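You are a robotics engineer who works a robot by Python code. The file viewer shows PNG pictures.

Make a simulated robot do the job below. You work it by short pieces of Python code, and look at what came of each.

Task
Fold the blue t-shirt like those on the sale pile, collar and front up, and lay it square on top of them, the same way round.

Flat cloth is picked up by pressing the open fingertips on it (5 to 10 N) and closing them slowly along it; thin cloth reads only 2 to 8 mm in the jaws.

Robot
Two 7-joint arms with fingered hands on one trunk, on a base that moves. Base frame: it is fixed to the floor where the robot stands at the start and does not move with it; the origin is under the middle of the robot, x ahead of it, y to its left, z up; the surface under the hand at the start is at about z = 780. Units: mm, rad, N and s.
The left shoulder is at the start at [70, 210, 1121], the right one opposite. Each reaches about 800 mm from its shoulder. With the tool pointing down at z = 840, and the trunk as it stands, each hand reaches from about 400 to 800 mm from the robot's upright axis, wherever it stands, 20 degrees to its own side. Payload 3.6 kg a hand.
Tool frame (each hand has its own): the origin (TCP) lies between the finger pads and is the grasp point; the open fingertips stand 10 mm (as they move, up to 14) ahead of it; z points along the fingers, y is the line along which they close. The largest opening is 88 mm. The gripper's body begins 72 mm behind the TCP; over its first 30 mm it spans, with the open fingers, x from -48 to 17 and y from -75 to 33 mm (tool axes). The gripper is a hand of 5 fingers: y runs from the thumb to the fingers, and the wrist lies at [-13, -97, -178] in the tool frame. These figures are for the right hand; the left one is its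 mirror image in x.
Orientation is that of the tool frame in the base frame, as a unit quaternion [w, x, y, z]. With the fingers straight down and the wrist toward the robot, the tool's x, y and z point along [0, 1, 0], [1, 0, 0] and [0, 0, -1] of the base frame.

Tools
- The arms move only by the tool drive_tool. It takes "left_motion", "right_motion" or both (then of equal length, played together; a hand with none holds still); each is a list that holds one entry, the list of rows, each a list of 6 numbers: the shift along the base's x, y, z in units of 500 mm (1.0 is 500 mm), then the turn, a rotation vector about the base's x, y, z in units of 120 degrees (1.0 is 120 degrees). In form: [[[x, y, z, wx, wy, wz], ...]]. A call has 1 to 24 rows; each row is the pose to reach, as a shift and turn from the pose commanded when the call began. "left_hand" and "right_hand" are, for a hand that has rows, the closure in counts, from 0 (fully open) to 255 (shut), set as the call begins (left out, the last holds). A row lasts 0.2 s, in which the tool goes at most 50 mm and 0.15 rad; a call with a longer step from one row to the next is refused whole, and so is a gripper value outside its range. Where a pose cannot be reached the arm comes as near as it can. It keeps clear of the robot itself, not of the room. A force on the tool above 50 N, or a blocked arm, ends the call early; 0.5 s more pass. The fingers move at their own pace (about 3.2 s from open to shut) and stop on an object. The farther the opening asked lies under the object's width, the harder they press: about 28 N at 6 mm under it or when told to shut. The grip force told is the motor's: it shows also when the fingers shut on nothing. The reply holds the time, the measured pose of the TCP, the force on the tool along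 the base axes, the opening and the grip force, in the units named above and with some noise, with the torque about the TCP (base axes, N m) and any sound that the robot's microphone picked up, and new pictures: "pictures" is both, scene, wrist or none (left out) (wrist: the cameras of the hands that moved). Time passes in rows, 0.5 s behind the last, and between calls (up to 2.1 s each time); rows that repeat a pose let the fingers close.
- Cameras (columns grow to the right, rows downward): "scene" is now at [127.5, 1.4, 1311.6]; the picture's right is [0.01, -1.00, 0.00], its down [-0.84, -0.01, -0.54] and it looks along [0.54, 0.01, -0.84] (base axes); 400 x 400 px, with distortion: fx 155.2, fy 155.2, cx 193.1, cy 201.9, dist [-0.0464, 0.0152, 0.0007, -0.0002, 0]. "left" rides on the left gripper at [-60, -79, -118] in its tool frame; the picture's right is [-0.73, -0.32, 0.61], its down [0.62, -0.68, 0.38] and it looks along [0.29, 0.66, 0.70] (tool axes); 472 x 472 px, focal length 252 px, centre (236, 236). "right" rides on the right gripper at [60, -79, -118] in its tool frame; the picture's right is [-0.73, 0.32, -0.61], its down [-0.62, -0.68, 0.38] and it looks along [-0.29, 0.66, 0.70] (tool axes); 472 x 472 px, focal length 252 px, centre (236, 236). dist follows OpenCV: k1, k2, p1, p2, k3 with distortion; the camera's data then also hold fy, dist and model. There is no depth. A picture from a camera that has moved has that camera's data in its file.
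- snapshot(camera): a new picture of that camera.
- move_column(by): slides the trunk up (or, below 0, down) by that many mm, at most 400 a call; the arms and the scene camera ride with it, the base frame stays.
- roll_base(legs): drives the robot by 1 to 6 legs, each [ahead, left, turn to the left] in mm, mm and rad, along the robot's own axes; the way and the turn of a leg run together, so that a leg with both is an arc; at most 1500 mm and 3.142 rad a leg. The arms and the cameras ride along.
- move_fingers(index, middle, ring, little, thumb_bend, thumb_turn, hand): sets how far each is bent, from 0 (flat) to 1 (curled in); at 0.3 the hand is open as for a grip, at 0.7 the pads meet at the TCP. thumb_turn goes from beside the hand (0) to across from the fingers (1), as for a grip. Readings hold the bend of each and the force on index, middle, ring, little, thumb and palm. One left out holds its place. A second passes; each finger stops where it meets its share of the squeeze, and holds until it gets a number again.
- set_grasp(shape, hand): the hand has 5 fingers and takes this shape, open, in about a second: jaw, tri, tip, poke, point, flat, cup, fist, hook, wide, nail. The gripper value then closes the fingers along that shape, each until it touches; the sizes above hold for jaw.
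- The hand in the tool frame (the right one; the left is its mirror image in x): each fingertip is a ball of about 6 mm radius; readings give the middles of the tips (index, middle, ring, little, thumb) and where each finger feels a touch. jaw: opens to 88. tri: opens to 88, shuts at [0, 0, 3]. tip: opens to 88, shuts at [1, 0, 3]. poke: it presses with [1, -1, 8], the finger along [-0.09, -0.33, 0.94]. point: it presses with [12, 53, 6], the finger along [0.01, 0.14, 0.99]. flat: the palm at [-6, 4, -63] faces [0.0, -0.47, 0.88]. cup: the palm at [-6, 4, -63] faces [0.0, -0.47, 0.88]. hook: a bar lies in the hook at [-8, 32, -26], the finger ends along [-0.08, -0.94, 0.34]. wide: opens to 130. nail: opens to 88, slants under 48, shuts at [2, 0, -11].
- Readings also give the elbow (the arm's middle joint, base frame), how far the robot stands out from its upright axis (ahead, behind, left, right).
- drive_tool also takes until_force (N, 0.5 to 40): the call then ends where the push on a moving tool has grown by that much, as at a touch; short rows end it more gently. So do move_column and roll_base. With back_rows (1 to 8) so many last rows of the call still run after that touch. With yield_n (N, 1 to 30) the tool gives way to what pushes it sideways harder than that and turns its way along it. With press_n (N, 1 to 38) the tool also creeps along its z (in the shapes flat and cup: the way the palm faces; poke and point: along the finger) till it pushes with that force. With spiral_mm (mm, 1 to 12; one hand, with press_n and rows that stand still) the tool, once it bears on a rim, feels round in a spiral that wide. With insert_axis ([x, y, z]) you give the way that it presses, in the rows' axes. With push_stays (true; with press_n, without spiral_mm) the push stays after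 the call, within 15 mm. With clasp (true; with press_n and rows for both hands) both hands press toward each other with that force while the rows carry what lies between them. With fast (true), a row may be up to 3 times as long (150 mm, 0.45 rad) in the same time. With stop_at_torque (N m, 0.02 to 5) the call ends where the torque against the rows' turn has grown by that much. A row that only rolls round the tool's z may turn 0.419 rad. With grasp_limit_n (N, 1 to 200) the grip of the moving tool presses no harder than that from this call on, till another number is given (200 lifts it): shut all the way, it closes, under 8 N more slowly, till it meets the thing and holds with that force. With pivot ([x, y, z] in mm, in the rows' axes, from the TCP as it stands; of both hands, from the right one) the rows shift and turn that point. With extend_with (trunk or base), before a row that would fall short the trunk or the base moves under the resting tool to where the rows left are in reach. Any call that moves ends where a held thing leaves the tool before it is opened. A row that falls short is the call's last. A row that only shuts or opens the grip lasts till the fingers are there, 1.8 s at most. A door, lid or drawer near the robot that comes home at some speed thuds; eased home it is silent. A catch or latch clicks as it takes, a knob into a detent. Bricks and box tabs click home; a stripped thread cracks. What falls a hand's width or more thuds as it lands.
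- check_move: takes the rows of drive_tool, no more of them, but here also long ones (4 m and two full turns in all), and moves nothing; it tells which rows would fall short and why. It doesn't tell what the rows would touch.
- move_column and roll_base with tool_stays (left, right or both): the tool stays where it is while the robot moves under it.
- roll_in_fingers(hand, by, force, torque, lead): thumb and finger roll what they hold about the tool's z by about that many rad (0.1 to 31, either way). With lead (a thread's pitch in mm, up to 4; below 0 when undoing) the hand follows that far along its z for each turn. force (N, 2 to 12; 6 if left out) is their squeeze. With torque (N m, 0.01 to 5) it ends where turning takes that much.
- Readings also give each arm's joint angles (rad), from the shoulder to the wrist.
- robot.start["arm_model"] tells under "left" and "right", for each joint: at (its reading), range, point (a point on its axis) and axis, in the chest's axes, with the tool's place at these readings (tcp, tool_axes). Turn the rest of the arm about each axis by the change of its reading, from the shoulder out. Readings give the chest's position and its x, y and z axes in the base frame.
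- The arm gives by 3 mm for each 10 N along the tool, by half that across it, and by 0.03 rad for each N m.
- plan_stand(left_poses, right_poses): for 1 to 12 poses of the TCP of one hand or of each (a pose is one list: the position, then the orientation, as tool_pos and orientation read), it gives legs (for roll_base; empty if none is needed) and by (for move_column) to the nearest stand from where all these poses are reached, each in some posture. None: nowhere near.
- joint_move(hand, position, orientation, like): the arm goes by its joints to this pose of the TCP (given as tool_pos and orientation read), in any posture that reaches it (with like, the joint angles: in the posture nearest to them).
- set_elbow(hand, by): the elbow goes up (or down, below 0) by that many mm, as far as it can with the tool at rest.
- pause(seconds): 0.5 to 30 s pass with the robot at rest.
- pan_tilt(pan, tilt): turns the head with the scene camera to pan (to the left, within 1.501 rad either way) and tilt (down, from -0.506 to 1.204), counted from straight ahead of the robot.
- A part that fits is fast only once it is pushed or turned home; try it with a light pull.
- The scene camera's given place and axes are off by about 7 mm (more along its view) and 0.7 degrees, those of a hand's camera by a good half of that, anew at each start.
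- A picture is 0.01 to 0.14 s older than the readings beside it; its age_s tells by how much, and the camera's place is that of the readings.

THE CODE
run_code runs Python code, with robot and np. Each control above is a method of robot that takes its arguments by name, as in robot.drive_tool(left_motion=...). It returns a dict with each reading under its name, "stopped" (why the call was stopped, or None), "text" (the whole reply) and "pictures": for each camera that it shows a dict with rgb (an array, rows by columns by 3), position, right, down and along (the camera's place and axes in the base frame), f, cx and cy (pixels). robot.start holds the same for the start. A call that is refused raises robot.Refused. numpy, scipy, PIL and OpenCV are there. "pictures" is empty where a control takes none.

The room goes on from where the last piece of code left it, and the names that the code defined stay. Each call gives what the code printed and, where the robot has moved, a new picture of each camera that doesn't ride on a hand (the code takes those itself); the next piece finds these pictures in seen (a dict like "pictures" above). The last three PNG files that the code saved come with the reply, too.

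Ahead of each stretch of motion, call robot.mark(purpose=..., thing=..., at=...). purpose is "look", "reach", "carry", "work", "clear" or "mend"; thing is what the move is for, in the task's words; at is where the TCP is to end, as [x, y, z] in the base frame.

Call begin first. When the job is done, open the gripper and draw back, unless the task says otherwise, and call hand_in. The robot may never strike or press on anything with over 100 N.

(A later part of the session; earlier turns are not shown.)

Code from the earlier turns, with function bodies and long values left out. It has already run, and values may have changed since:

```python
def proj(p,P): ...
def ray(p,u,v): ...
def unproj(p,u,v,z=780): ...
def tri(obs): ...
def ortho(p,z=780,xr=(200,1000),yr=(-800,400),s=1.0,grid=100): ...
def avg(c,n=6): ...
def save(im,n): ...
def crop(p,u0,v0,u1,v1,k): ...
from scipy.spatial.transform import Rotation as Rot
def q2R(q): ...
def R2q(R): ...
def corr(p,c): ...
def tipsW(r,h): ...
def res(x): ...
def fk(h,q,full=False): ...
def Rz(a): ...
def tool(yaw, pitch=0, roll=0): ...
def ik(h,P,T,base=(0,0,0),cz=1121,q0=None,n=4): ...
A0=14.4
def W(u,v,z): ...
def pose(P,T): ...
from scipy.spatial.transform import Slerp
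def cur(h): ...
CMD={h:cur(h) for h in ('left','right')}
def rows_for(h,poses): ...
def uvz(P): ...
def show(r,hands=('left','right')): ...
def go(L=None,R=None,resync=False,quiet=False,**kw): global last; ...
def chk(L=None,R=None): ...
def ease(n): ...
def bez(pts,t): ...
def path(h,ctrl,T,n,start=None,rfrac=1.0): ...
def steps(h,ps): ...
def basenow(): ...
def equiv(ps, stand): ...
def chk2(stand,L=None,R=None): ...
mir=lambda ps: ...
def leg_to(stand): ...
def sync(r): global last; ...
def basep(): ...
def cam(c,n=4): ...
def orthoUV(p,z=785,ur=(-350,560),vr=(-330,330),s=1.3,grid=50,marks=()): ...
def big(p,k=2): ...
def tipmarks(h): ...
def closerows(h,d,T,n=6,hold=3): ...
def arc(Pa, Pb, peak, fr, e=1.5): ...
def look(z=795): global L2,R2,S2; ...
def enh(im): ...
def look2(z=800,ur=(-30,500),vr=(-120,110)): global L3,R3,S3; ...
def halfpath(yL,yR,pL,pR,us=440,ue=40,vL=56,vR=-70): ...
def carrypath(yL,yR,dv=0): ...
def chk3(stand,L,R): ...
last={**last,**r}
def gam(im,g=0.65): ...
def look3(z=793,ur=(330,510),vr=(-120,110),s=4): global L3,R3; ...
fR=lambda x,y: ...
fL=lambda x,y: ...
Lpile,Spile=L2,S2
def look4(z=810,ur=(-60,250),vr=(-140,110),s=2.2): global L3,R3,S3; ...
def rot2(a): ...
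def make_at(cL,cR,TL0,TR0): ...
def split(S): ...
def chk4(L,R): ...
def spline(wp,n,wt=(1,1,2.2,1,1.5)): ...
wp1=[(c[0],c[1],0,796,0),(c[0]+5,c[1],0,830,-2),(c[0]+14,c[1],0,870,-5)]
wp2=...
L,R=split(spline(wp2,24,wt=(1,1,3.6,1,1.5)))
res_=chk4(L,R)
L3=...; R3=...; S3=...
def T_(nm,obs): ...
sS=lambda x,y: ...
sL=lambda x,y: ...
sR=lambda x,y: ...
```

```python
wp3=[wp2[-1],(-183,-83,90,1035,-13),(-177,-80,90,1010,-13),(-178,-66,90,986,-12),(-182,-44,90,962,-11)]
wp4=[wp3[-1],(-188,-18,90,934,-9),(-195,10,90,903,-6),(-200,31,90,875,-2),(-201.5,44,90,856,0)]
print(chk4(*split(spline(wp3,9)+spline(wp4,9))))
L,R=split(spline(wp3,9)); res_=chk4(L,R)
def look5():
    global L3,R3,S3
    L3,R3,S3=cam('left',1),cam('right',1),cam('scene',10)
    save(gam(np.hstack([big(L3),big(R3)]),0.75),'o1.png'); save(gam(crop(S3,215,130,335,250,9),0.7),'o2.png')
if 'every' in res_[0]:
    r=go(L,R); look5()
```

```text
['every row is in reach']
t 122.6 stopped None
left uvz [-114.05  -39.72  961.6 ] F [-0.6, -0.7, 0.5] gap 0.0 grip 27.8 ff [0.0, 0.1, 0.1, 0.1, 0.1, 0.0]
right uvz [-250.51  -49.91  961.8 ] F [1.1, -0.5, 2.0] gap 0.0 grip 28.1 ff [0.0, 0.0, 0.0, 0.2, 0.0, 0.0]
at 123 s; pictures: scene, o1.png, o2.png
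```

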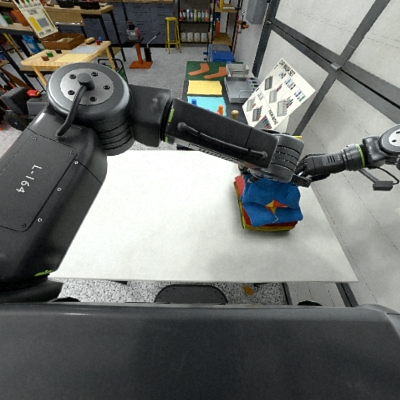

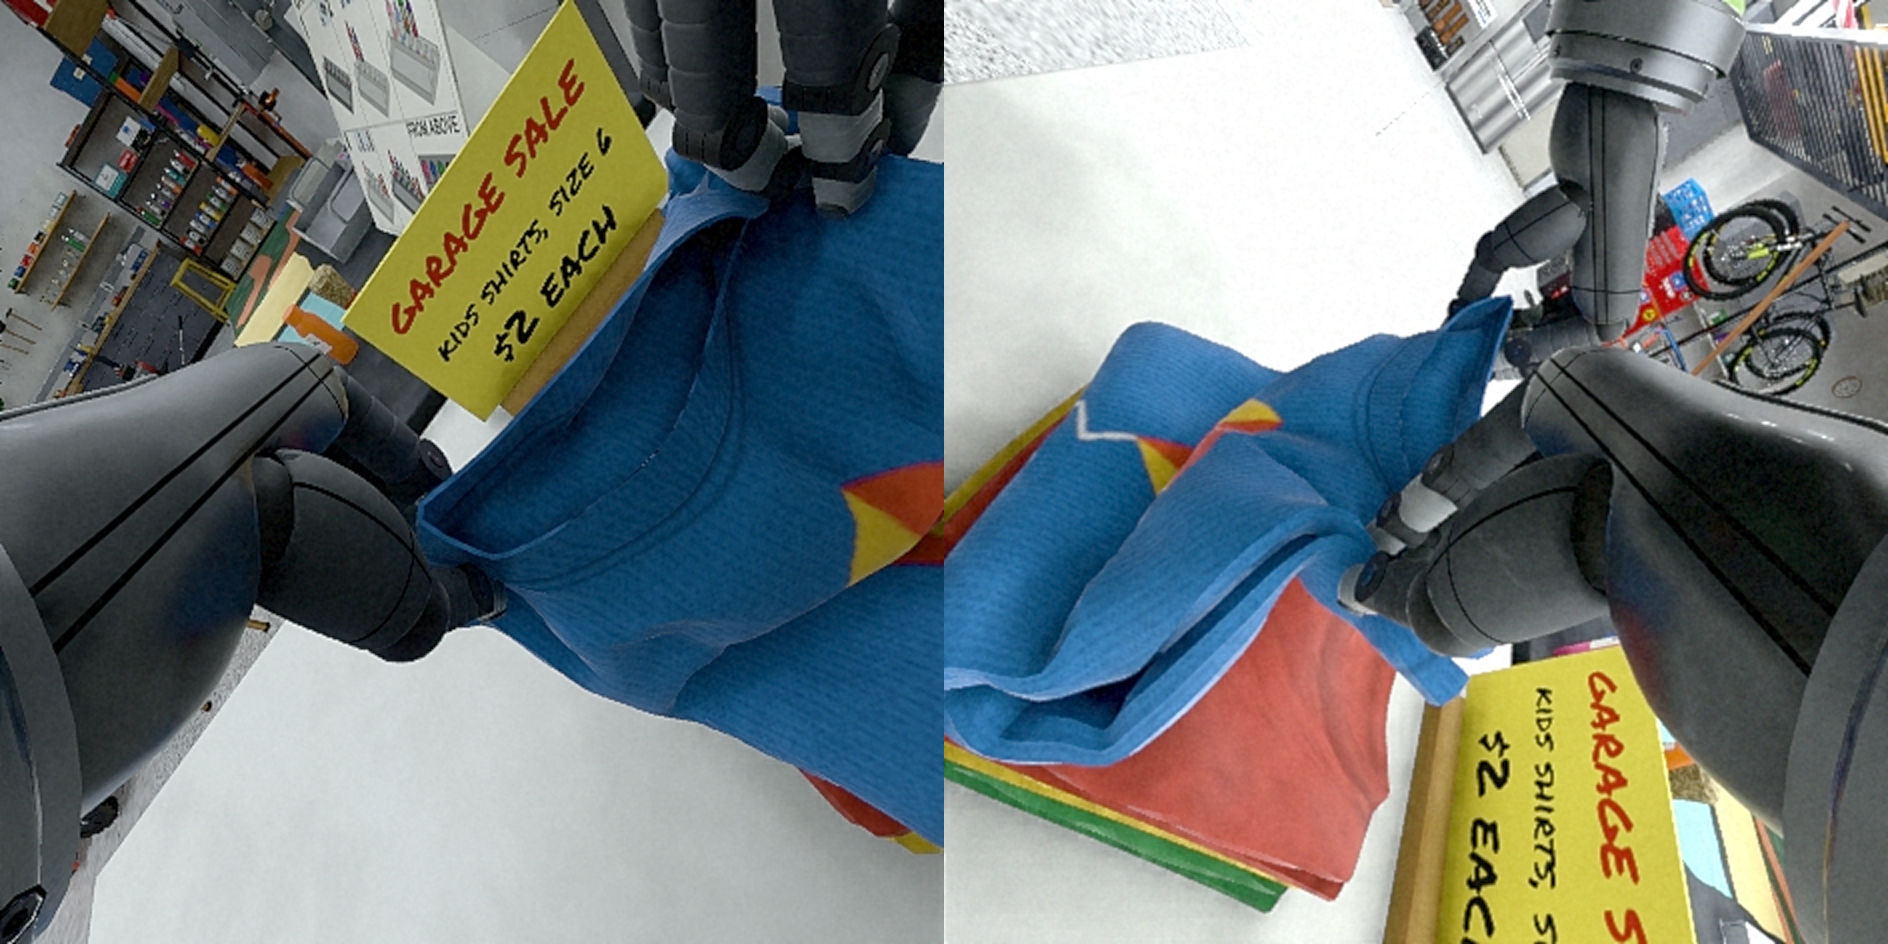

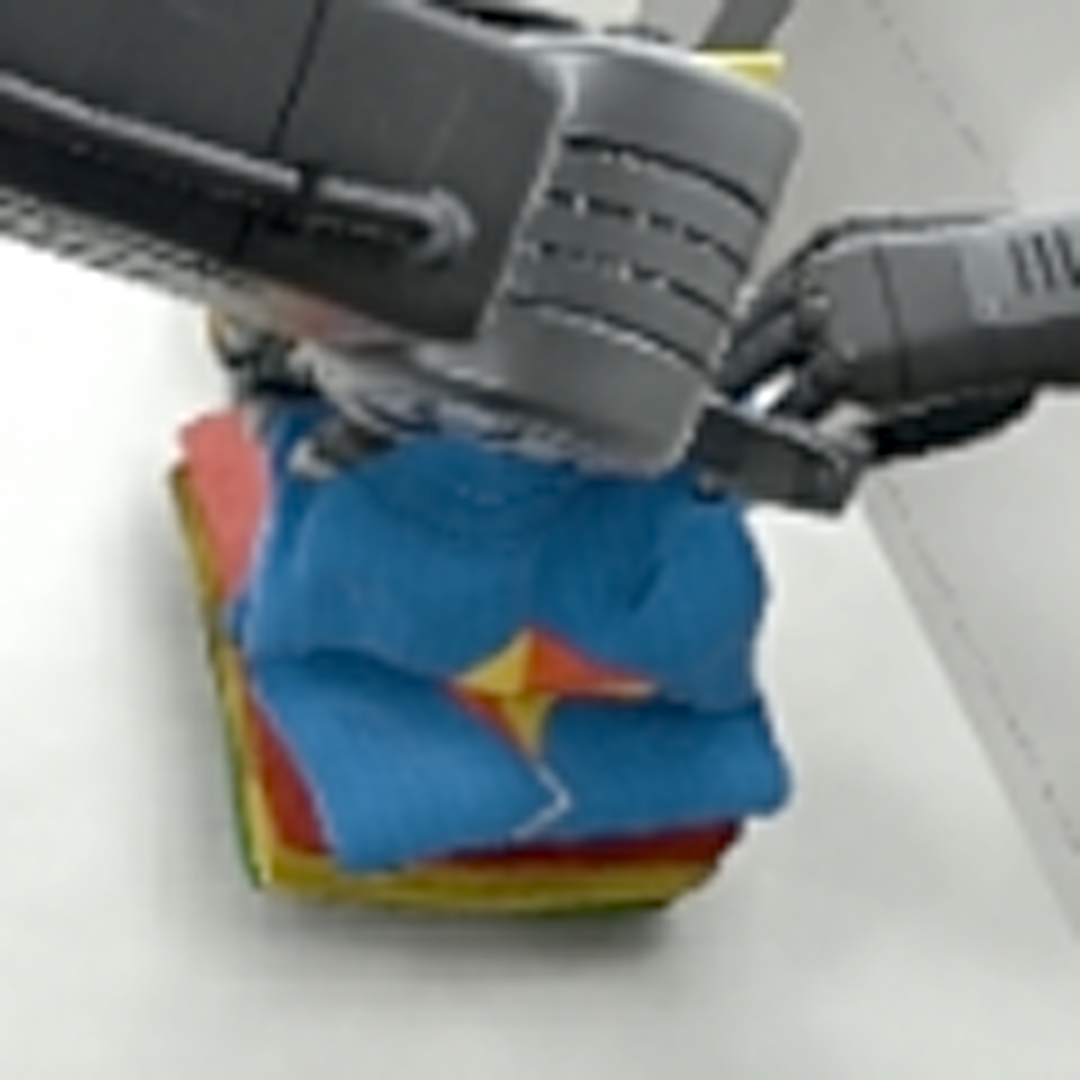

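```python
L,R=split(spline(wp4,9)); res_=chk4(L,R); print(res_)
if 'every' in res_[0]:
    r=go(L,R); look5()
    save(gam(np.hstack([orthoUV(p,z=850,ur=(-350,-70),vr=(-190,130),s=2,grid=20) for p in (S3,L3,R3)]),0.75),'o3.png')
```

```text
['every row is in reach']
t 125.0 stopped None
left uvz [-133.86   47.39  857.5 ] F [-2.9, -1.7, 6.4] gap 0.0 grip 28.2 ff [0.1, 0.0, 0.1, 0.0, 0.1, 0.1]
right uvz [-269.15   36.67  858.8 ] F [-1.3, -1.7, 7.5] gap 0.0 grip 27.8 ff [0.0, 0.1, 0.0, 0.1, 0.0, 0.1]
at 132 s; pictures: scene, o1.png, o2.png, o3.png
```

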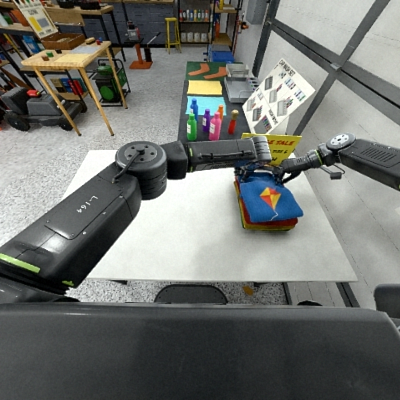

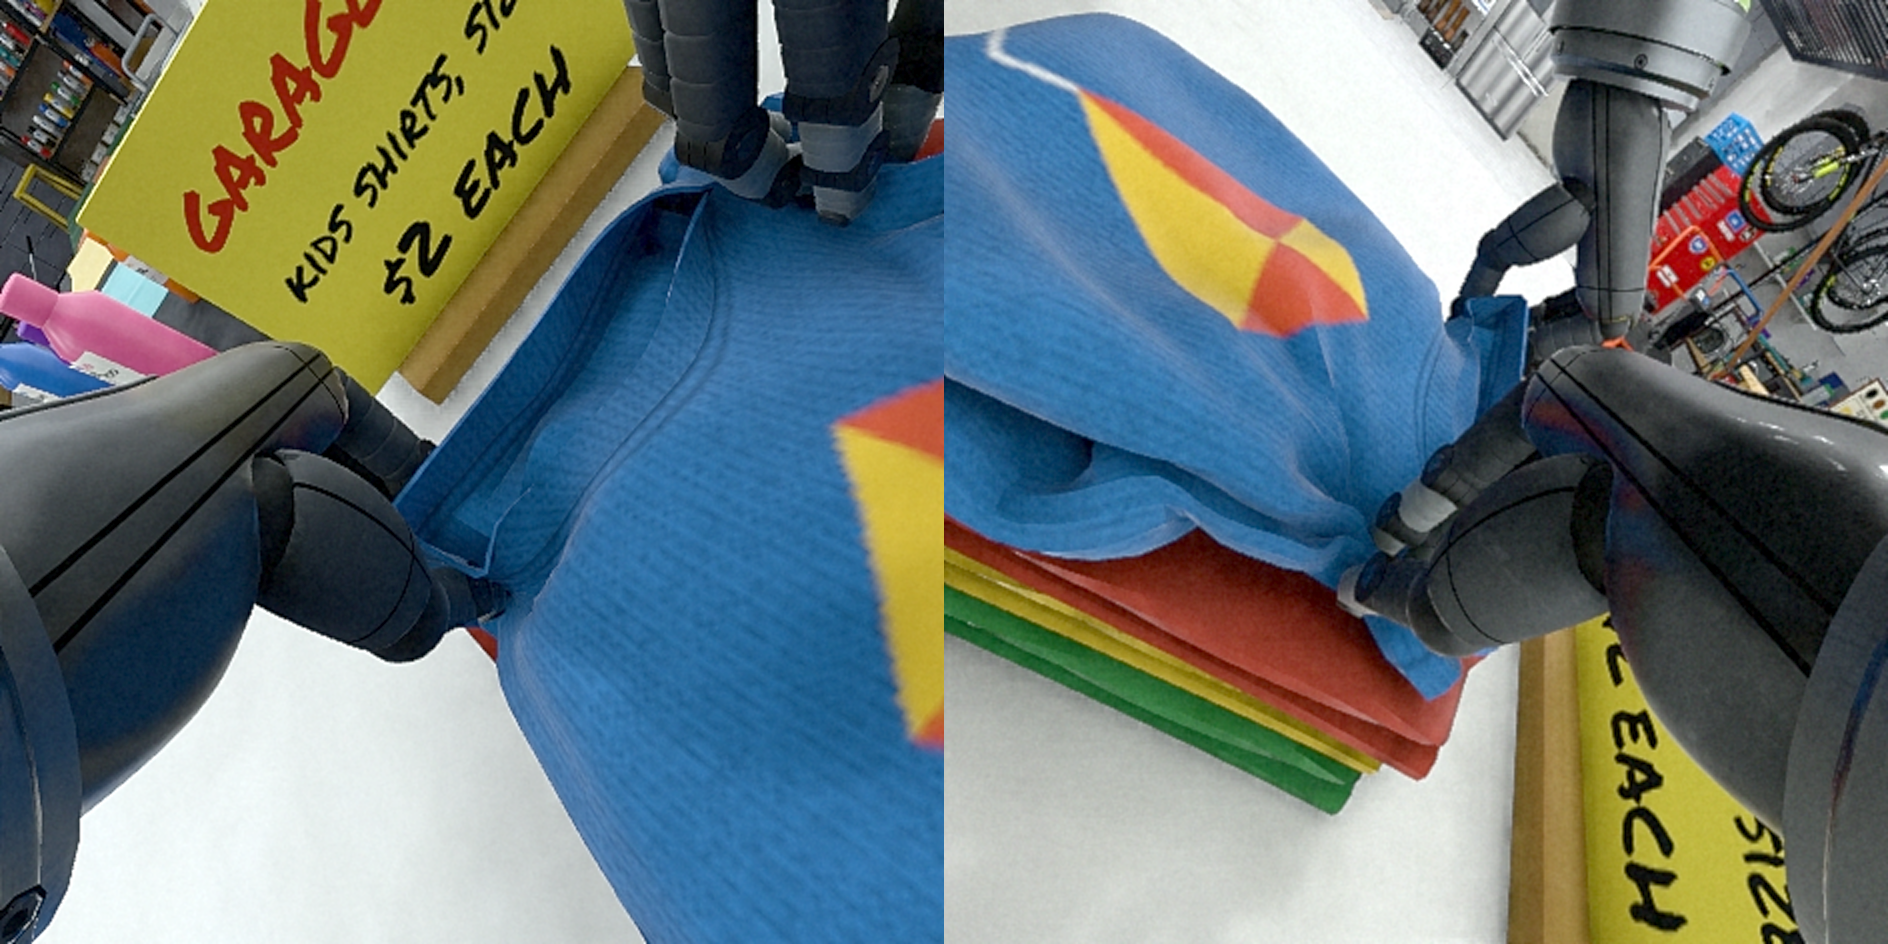

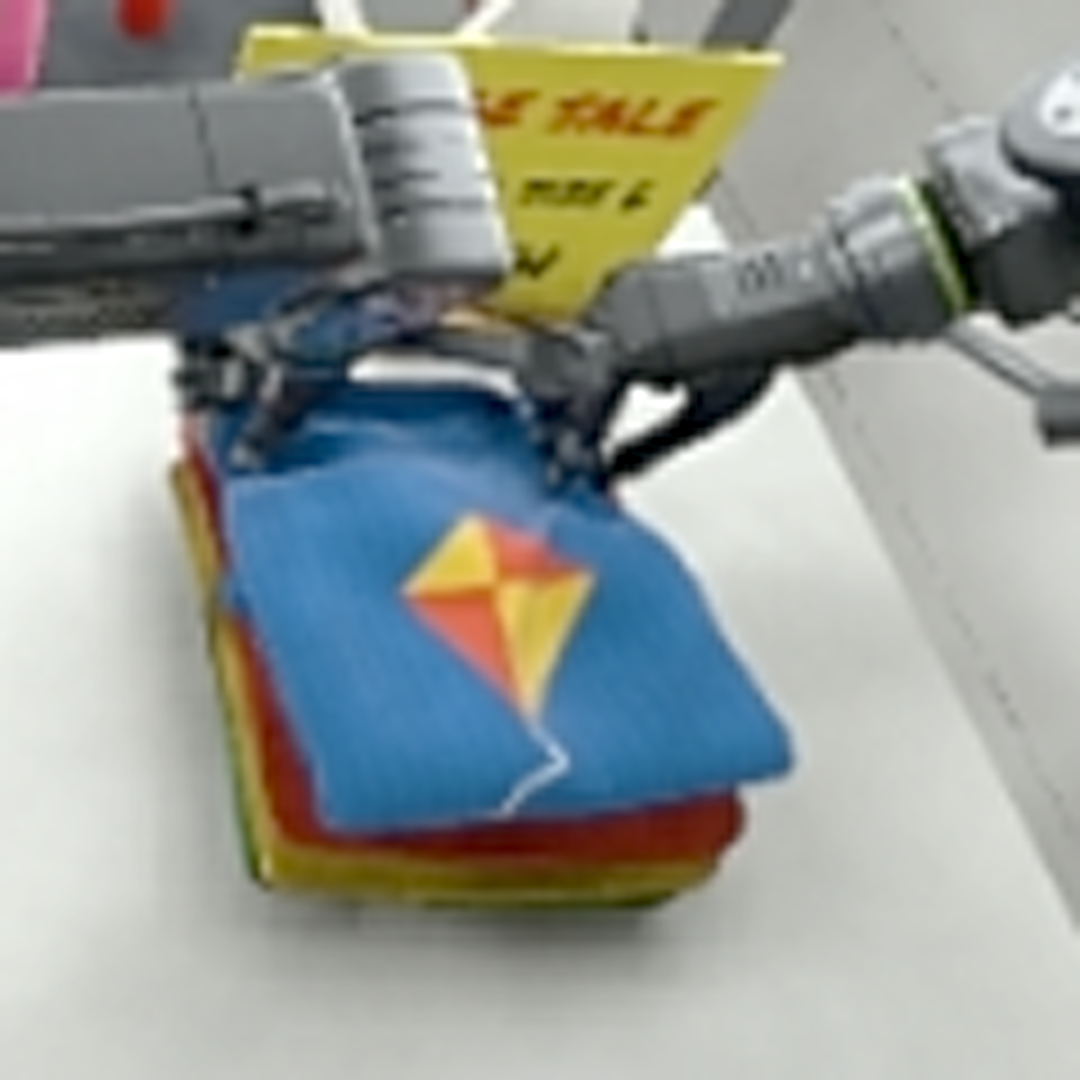

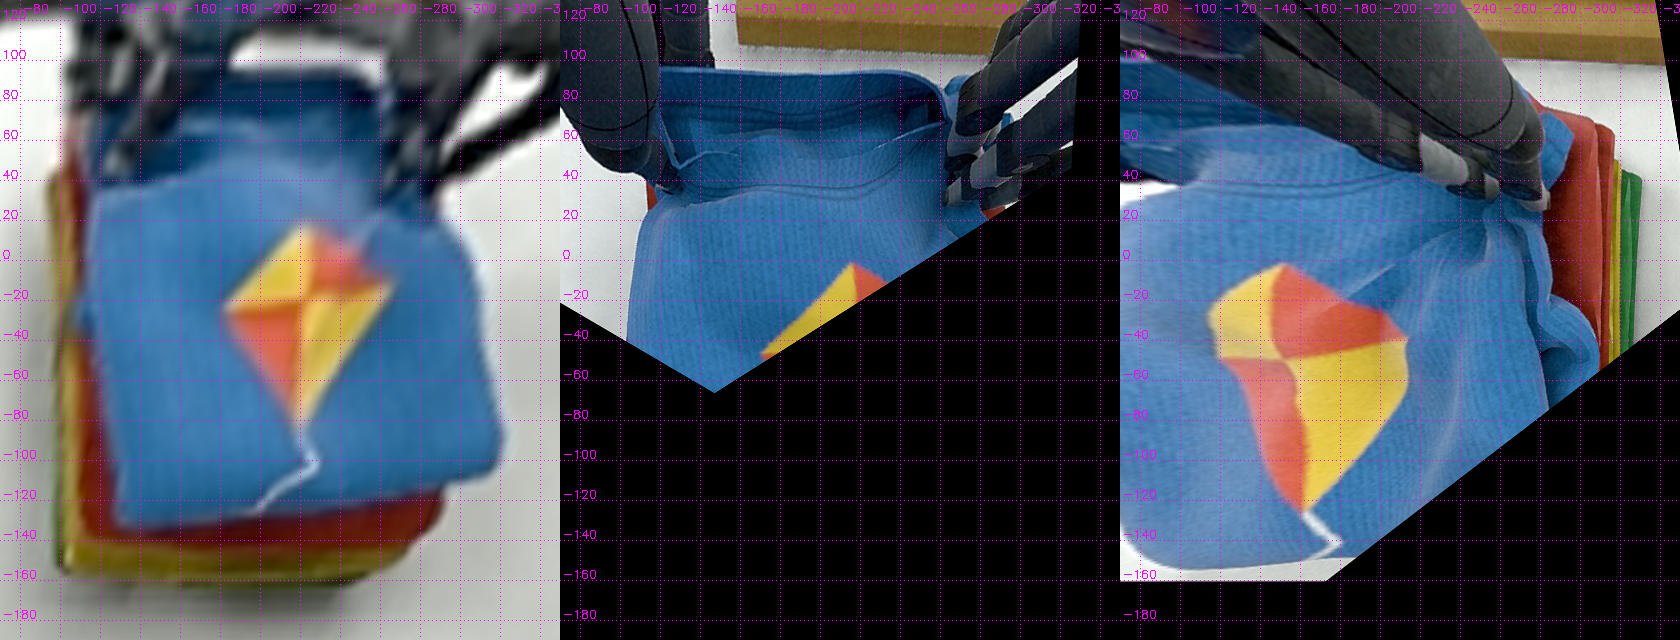

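```python
TLp,TRp=CMD['left'][1],CMD['right'][1]
l0,r0=uvz(CMD['left'][0]),uvz(CMD['right'][0]); print(l0,r0)
seq=[(0,0,864),(-0.25,0.25,869),(-0.6,0.6,870),(-0.9,0.9,869),(-1,1,866)]
L=[(W(l0[0]+12*a,l0[1]+7*b,z),Rz(-2*b)@TLp) for a,b,z in seq]; R=[(W(r0[0]+13*a,r0[1]+3*b,z+1),Rz(-2*b)@TRp) for a,b,z in seq]
res_=chk4(L,R); print(res_)
if 'every' in res_[0]:
    r=go(L,R); look5()
    save(gam(np.hstack([orthoUV(S3,z=z,ur=(-350,-70),vr=(-190,130),s=2.5,grid=20) for z in (832,866)]),0.75),'o3.png')
```

```text
[-133.5    49.25  856.  ] [-269.5    38.75  856.  ]
['every row is in reach']
t 137.6 stopped None
left uvz [-145.75   55.9   865.2 ] F [0.0, -0.4, 1.4] gap 0.0 grip 28.1 ff [0.0, 0.1, 0.0, 0.0, 0.0, 0.0]
right uvz [-282.67   41.46  867.1 ] F [1.2, -0.6, 1.9] gap 0.0 grip 27.5 ff [0.0, 0.0, 0.1, 0.0, 0.0, 0.0]
at 139 s; pictures: scene, o1.png, o2.png, o3.png
```

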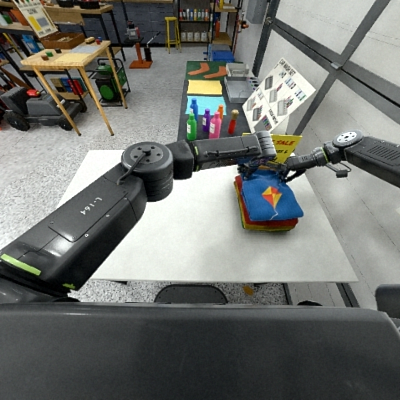

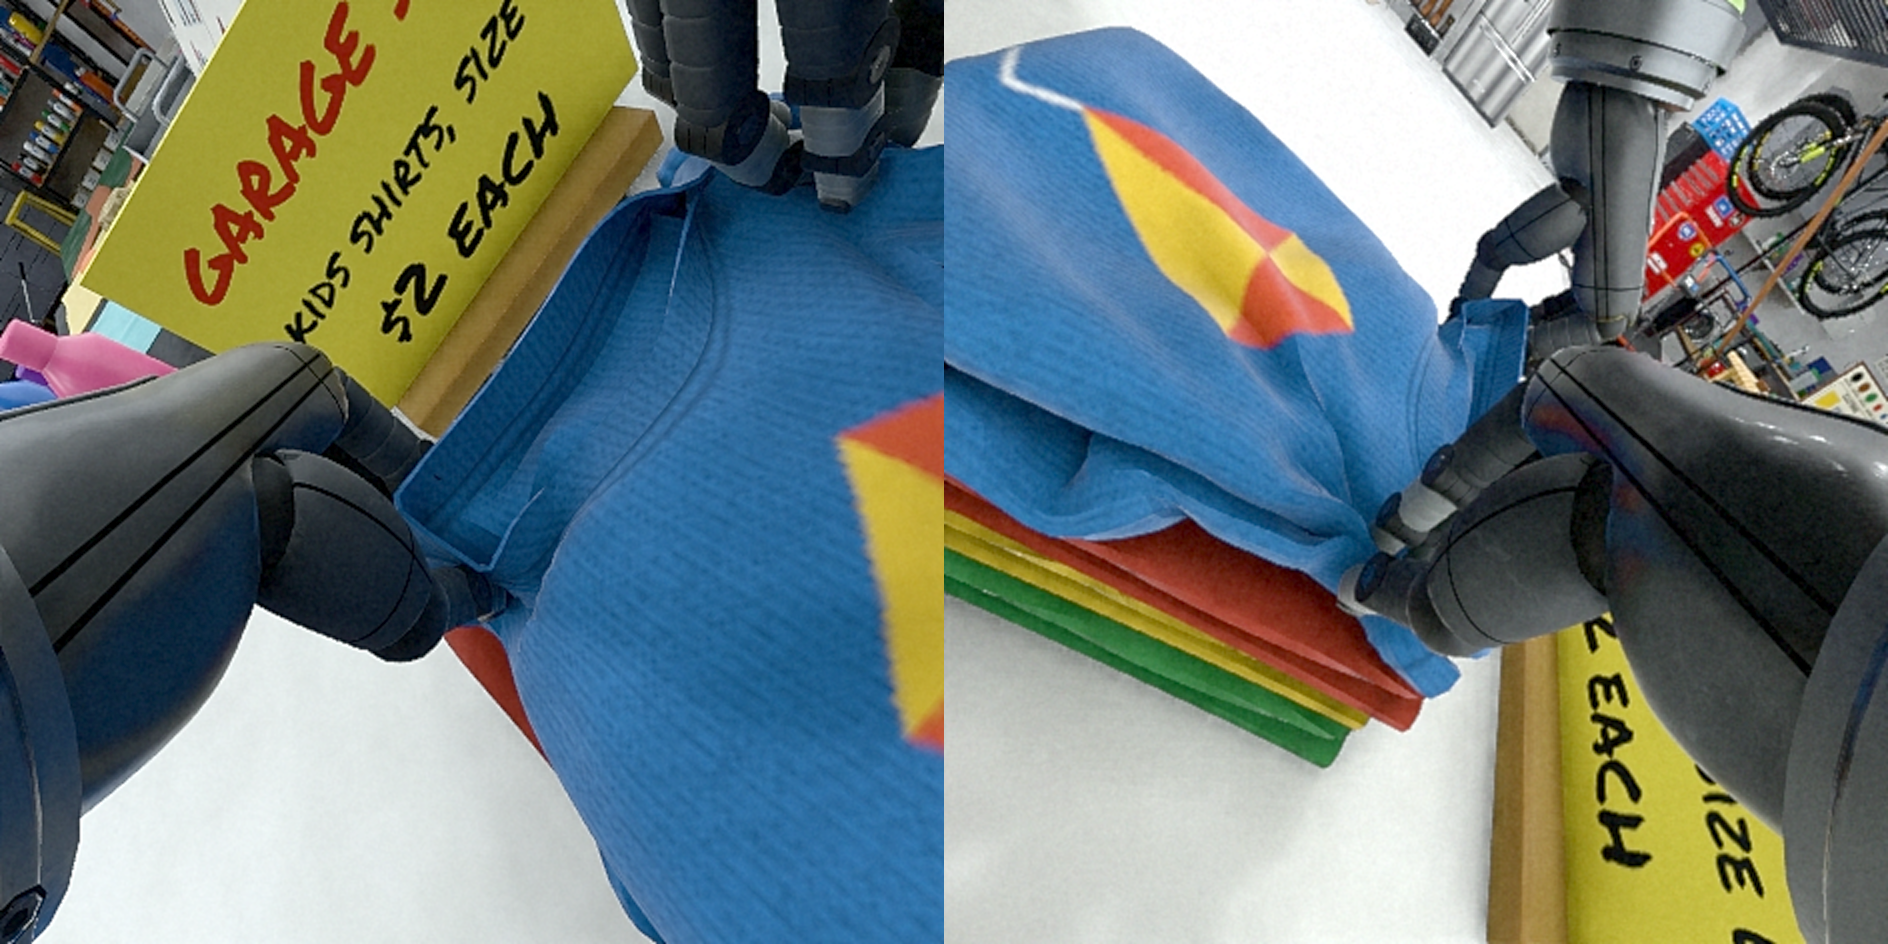

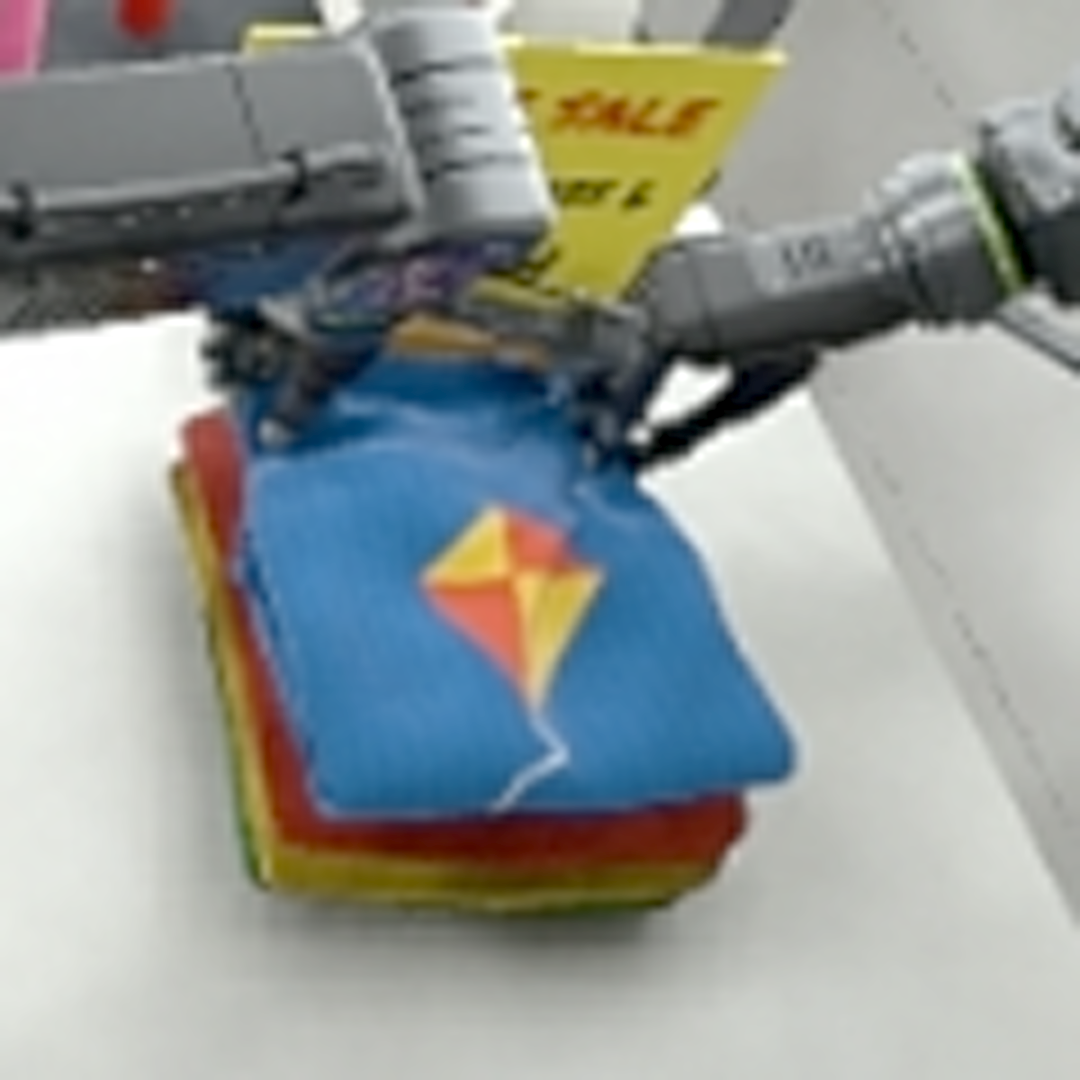

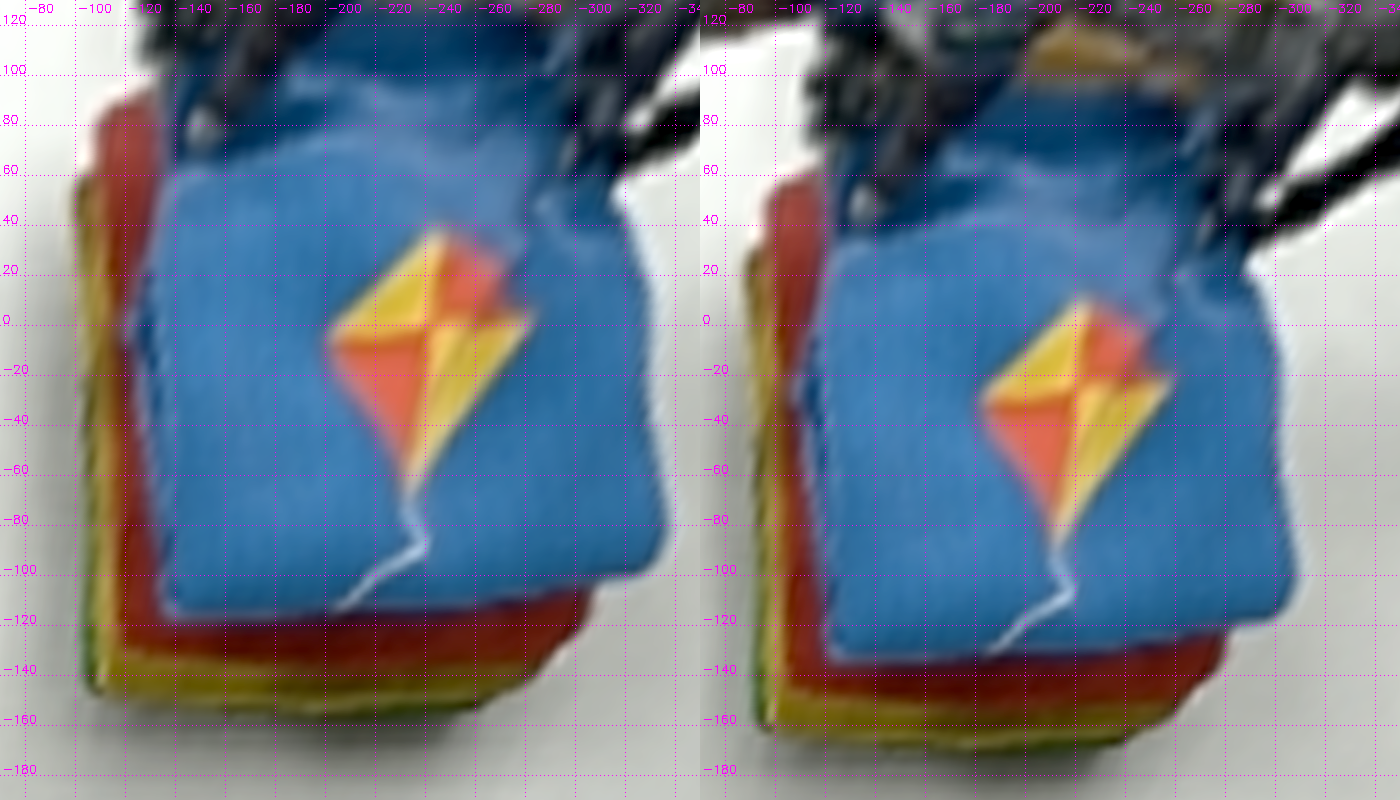

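```python
robot.mark(purpose='clear',thing='folded blue t-shirt on the pile: let go',at=[float(a) for a in W(-146,68,866)])
TLp,TRp=CMD['left'][1],CMD['right'][1]
l0,r0=uvz(CMD['left'][0]),uvz(CMD['right'][0])
q=[0,0.08,0.3,0.55,0.8,1]
L=[(W(l0[0]-2*a,l0[1]+11*a,l0[2]+1*a),TLp) for a in q]; R=[(W(r0[0]-18*a,r0[1],r0[2]+1*a),TRp) for a in q]
r=go(L,R,left_hand=167,right_hand=167); look5()
print([uvz(t) for t in tipsW(last,'left')[[0,1,2,4]]],[uvz(t) for t in tipsW(last,'right')[[0,1,2,4]]])
save(gam(np.hstack([orthoUV(p,z=866,ur=(-340,-80),vr=(-60,140),s=2.2,grid=20,marks=tipmarks('left')+tipmarks('right')) for p in (S3,L3,R3)]),0.7),'o3.png')
```

```text
t 141.5 stopped None
left uvz [-147.58   67.41  865.6 ] F [-1.0, -1.2, 0.8] gap 20.2 grip 0.9 ff [0.1, 0.0, 0.1, 0.1, 0.1, 0.1]
right uvz [-301.23   41.75  867.4 ] F [1.3, -0.4, 1.4] gap 32.6 grip 0.0 ff [0.0, 0.1, 0.0, 0.0, 0.0, 0.0]
[array([-156.38,   81.2 ,  860.55]), array([-143.41,   85.26,  861.4 ]), array([-128.91,   85.71,  864.45]), array([-143.57,   52.63,  864.45])] [array([-277.98,   39.84,  867.31]), array([-281.46,   53.13,  867.88]), array([-283.34,   67.11,  869.4 ]), array([-322.7 ,   39.91,  863.36])]
at 141 s; pictures: scene, o1.png, o2.png, o3.png
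```

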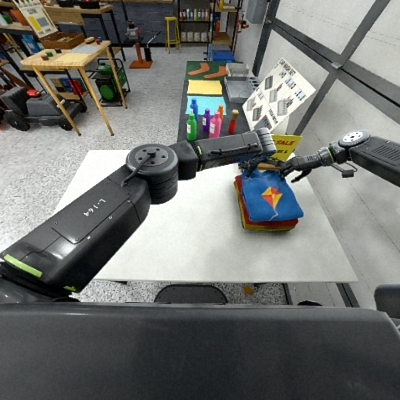

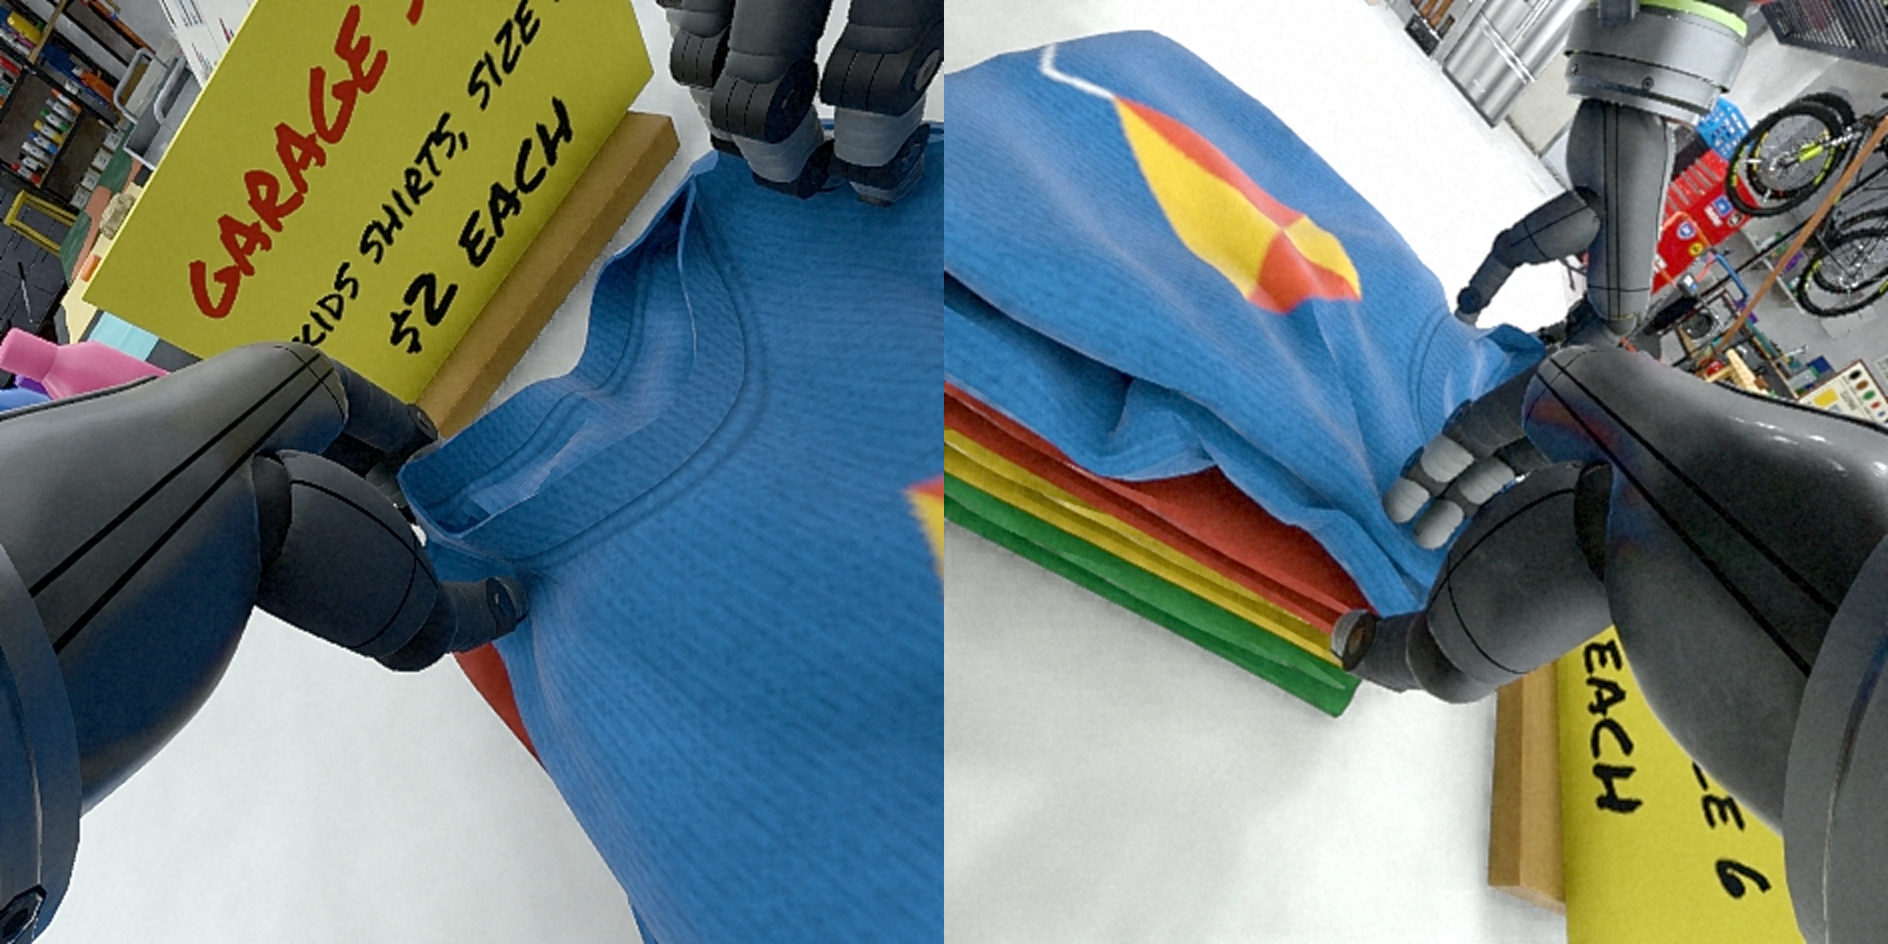

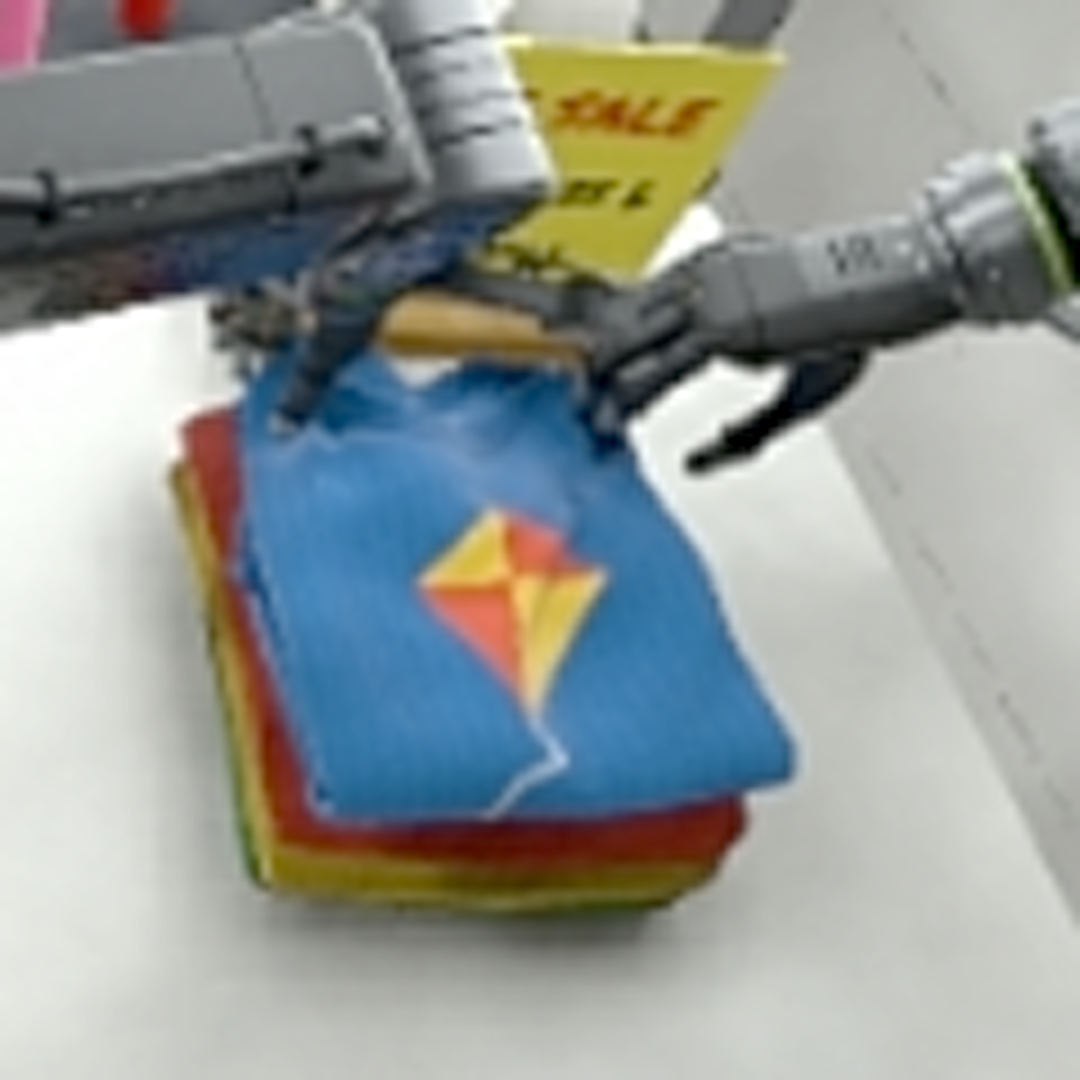

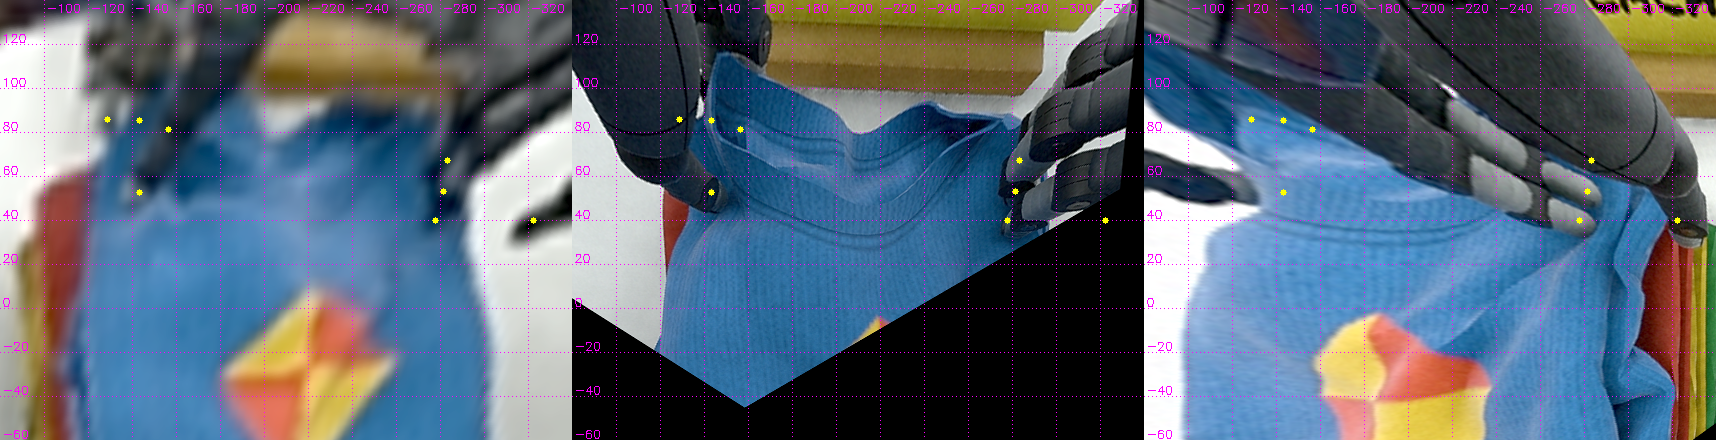

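```python
robot.mark(purpose='clear',thing='folded blue t-shirt on the pile: smooth the shoulder and draw back',at=[float(a) for a in W(-125,85,935)])
l0,r0=uvz(CMD['left'][0]),uvz(CMD['right'][0])
TL2=tool(A0-17,4)
L=[(W(u,v,z),Slerp([0,1],Rot.from_matrix([TLp,TL2]))(k).as_matrix()) for u,v,z,k in ((-147,71,868,.1),(-146,79,870,.3),(-145,89,871.5,.5),(-143,100,872,.7),(-141,111,872.5,.9),(-140,121,874,1),(-139,126,882,1),(-137,122,902,1),(-132,106,924,1),(-125,85,938,1))]
R=[(W(u,v,z),TRp) for u,v,z in ((-302,42,869),(-305,43,871),(-309,45,873),(-313,47,877),(-316,48,884),(-319,48,894),(-321,46,906),(-322,43,918),(-323,39,929),(-324,35,938))]
res_=chk4(L,R); print(res_,steps('left',L))
if 'every' in res_[0]:
    r=go(L,R,left_hand=150,right_hand=150); look5()
    save(gam(np.hstack([orthoUV(p,z=866,ur=(-340,-80),vr=(-160,140),s=2.2,grid=20) for p in (S3,L3,R3)]),0.7),'o3.png')
```

```text
['every row is in reach'] (np.float64(27.658633371878718), np.float64(0.03490658503988662))
t 144.1 stopped None
left uvz [-124.7    85.26  937.  ] F [-0.1, 0.0, 0.6] gap 37.4 grip 0.0 ff [0.0, 0.1, 0.0, 0.1, 0.1, 0.1]
right uvz [-324.59   35.02  937.3 ] F [1.3, -1.1, 1.5] gap 36.8 grip 0.0 ff [0.0, 0.0, 0.0, 0.0, 0.1, 0.0]
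at 144 s; pictures: scene, o1.png, o2.png, o3.png
```

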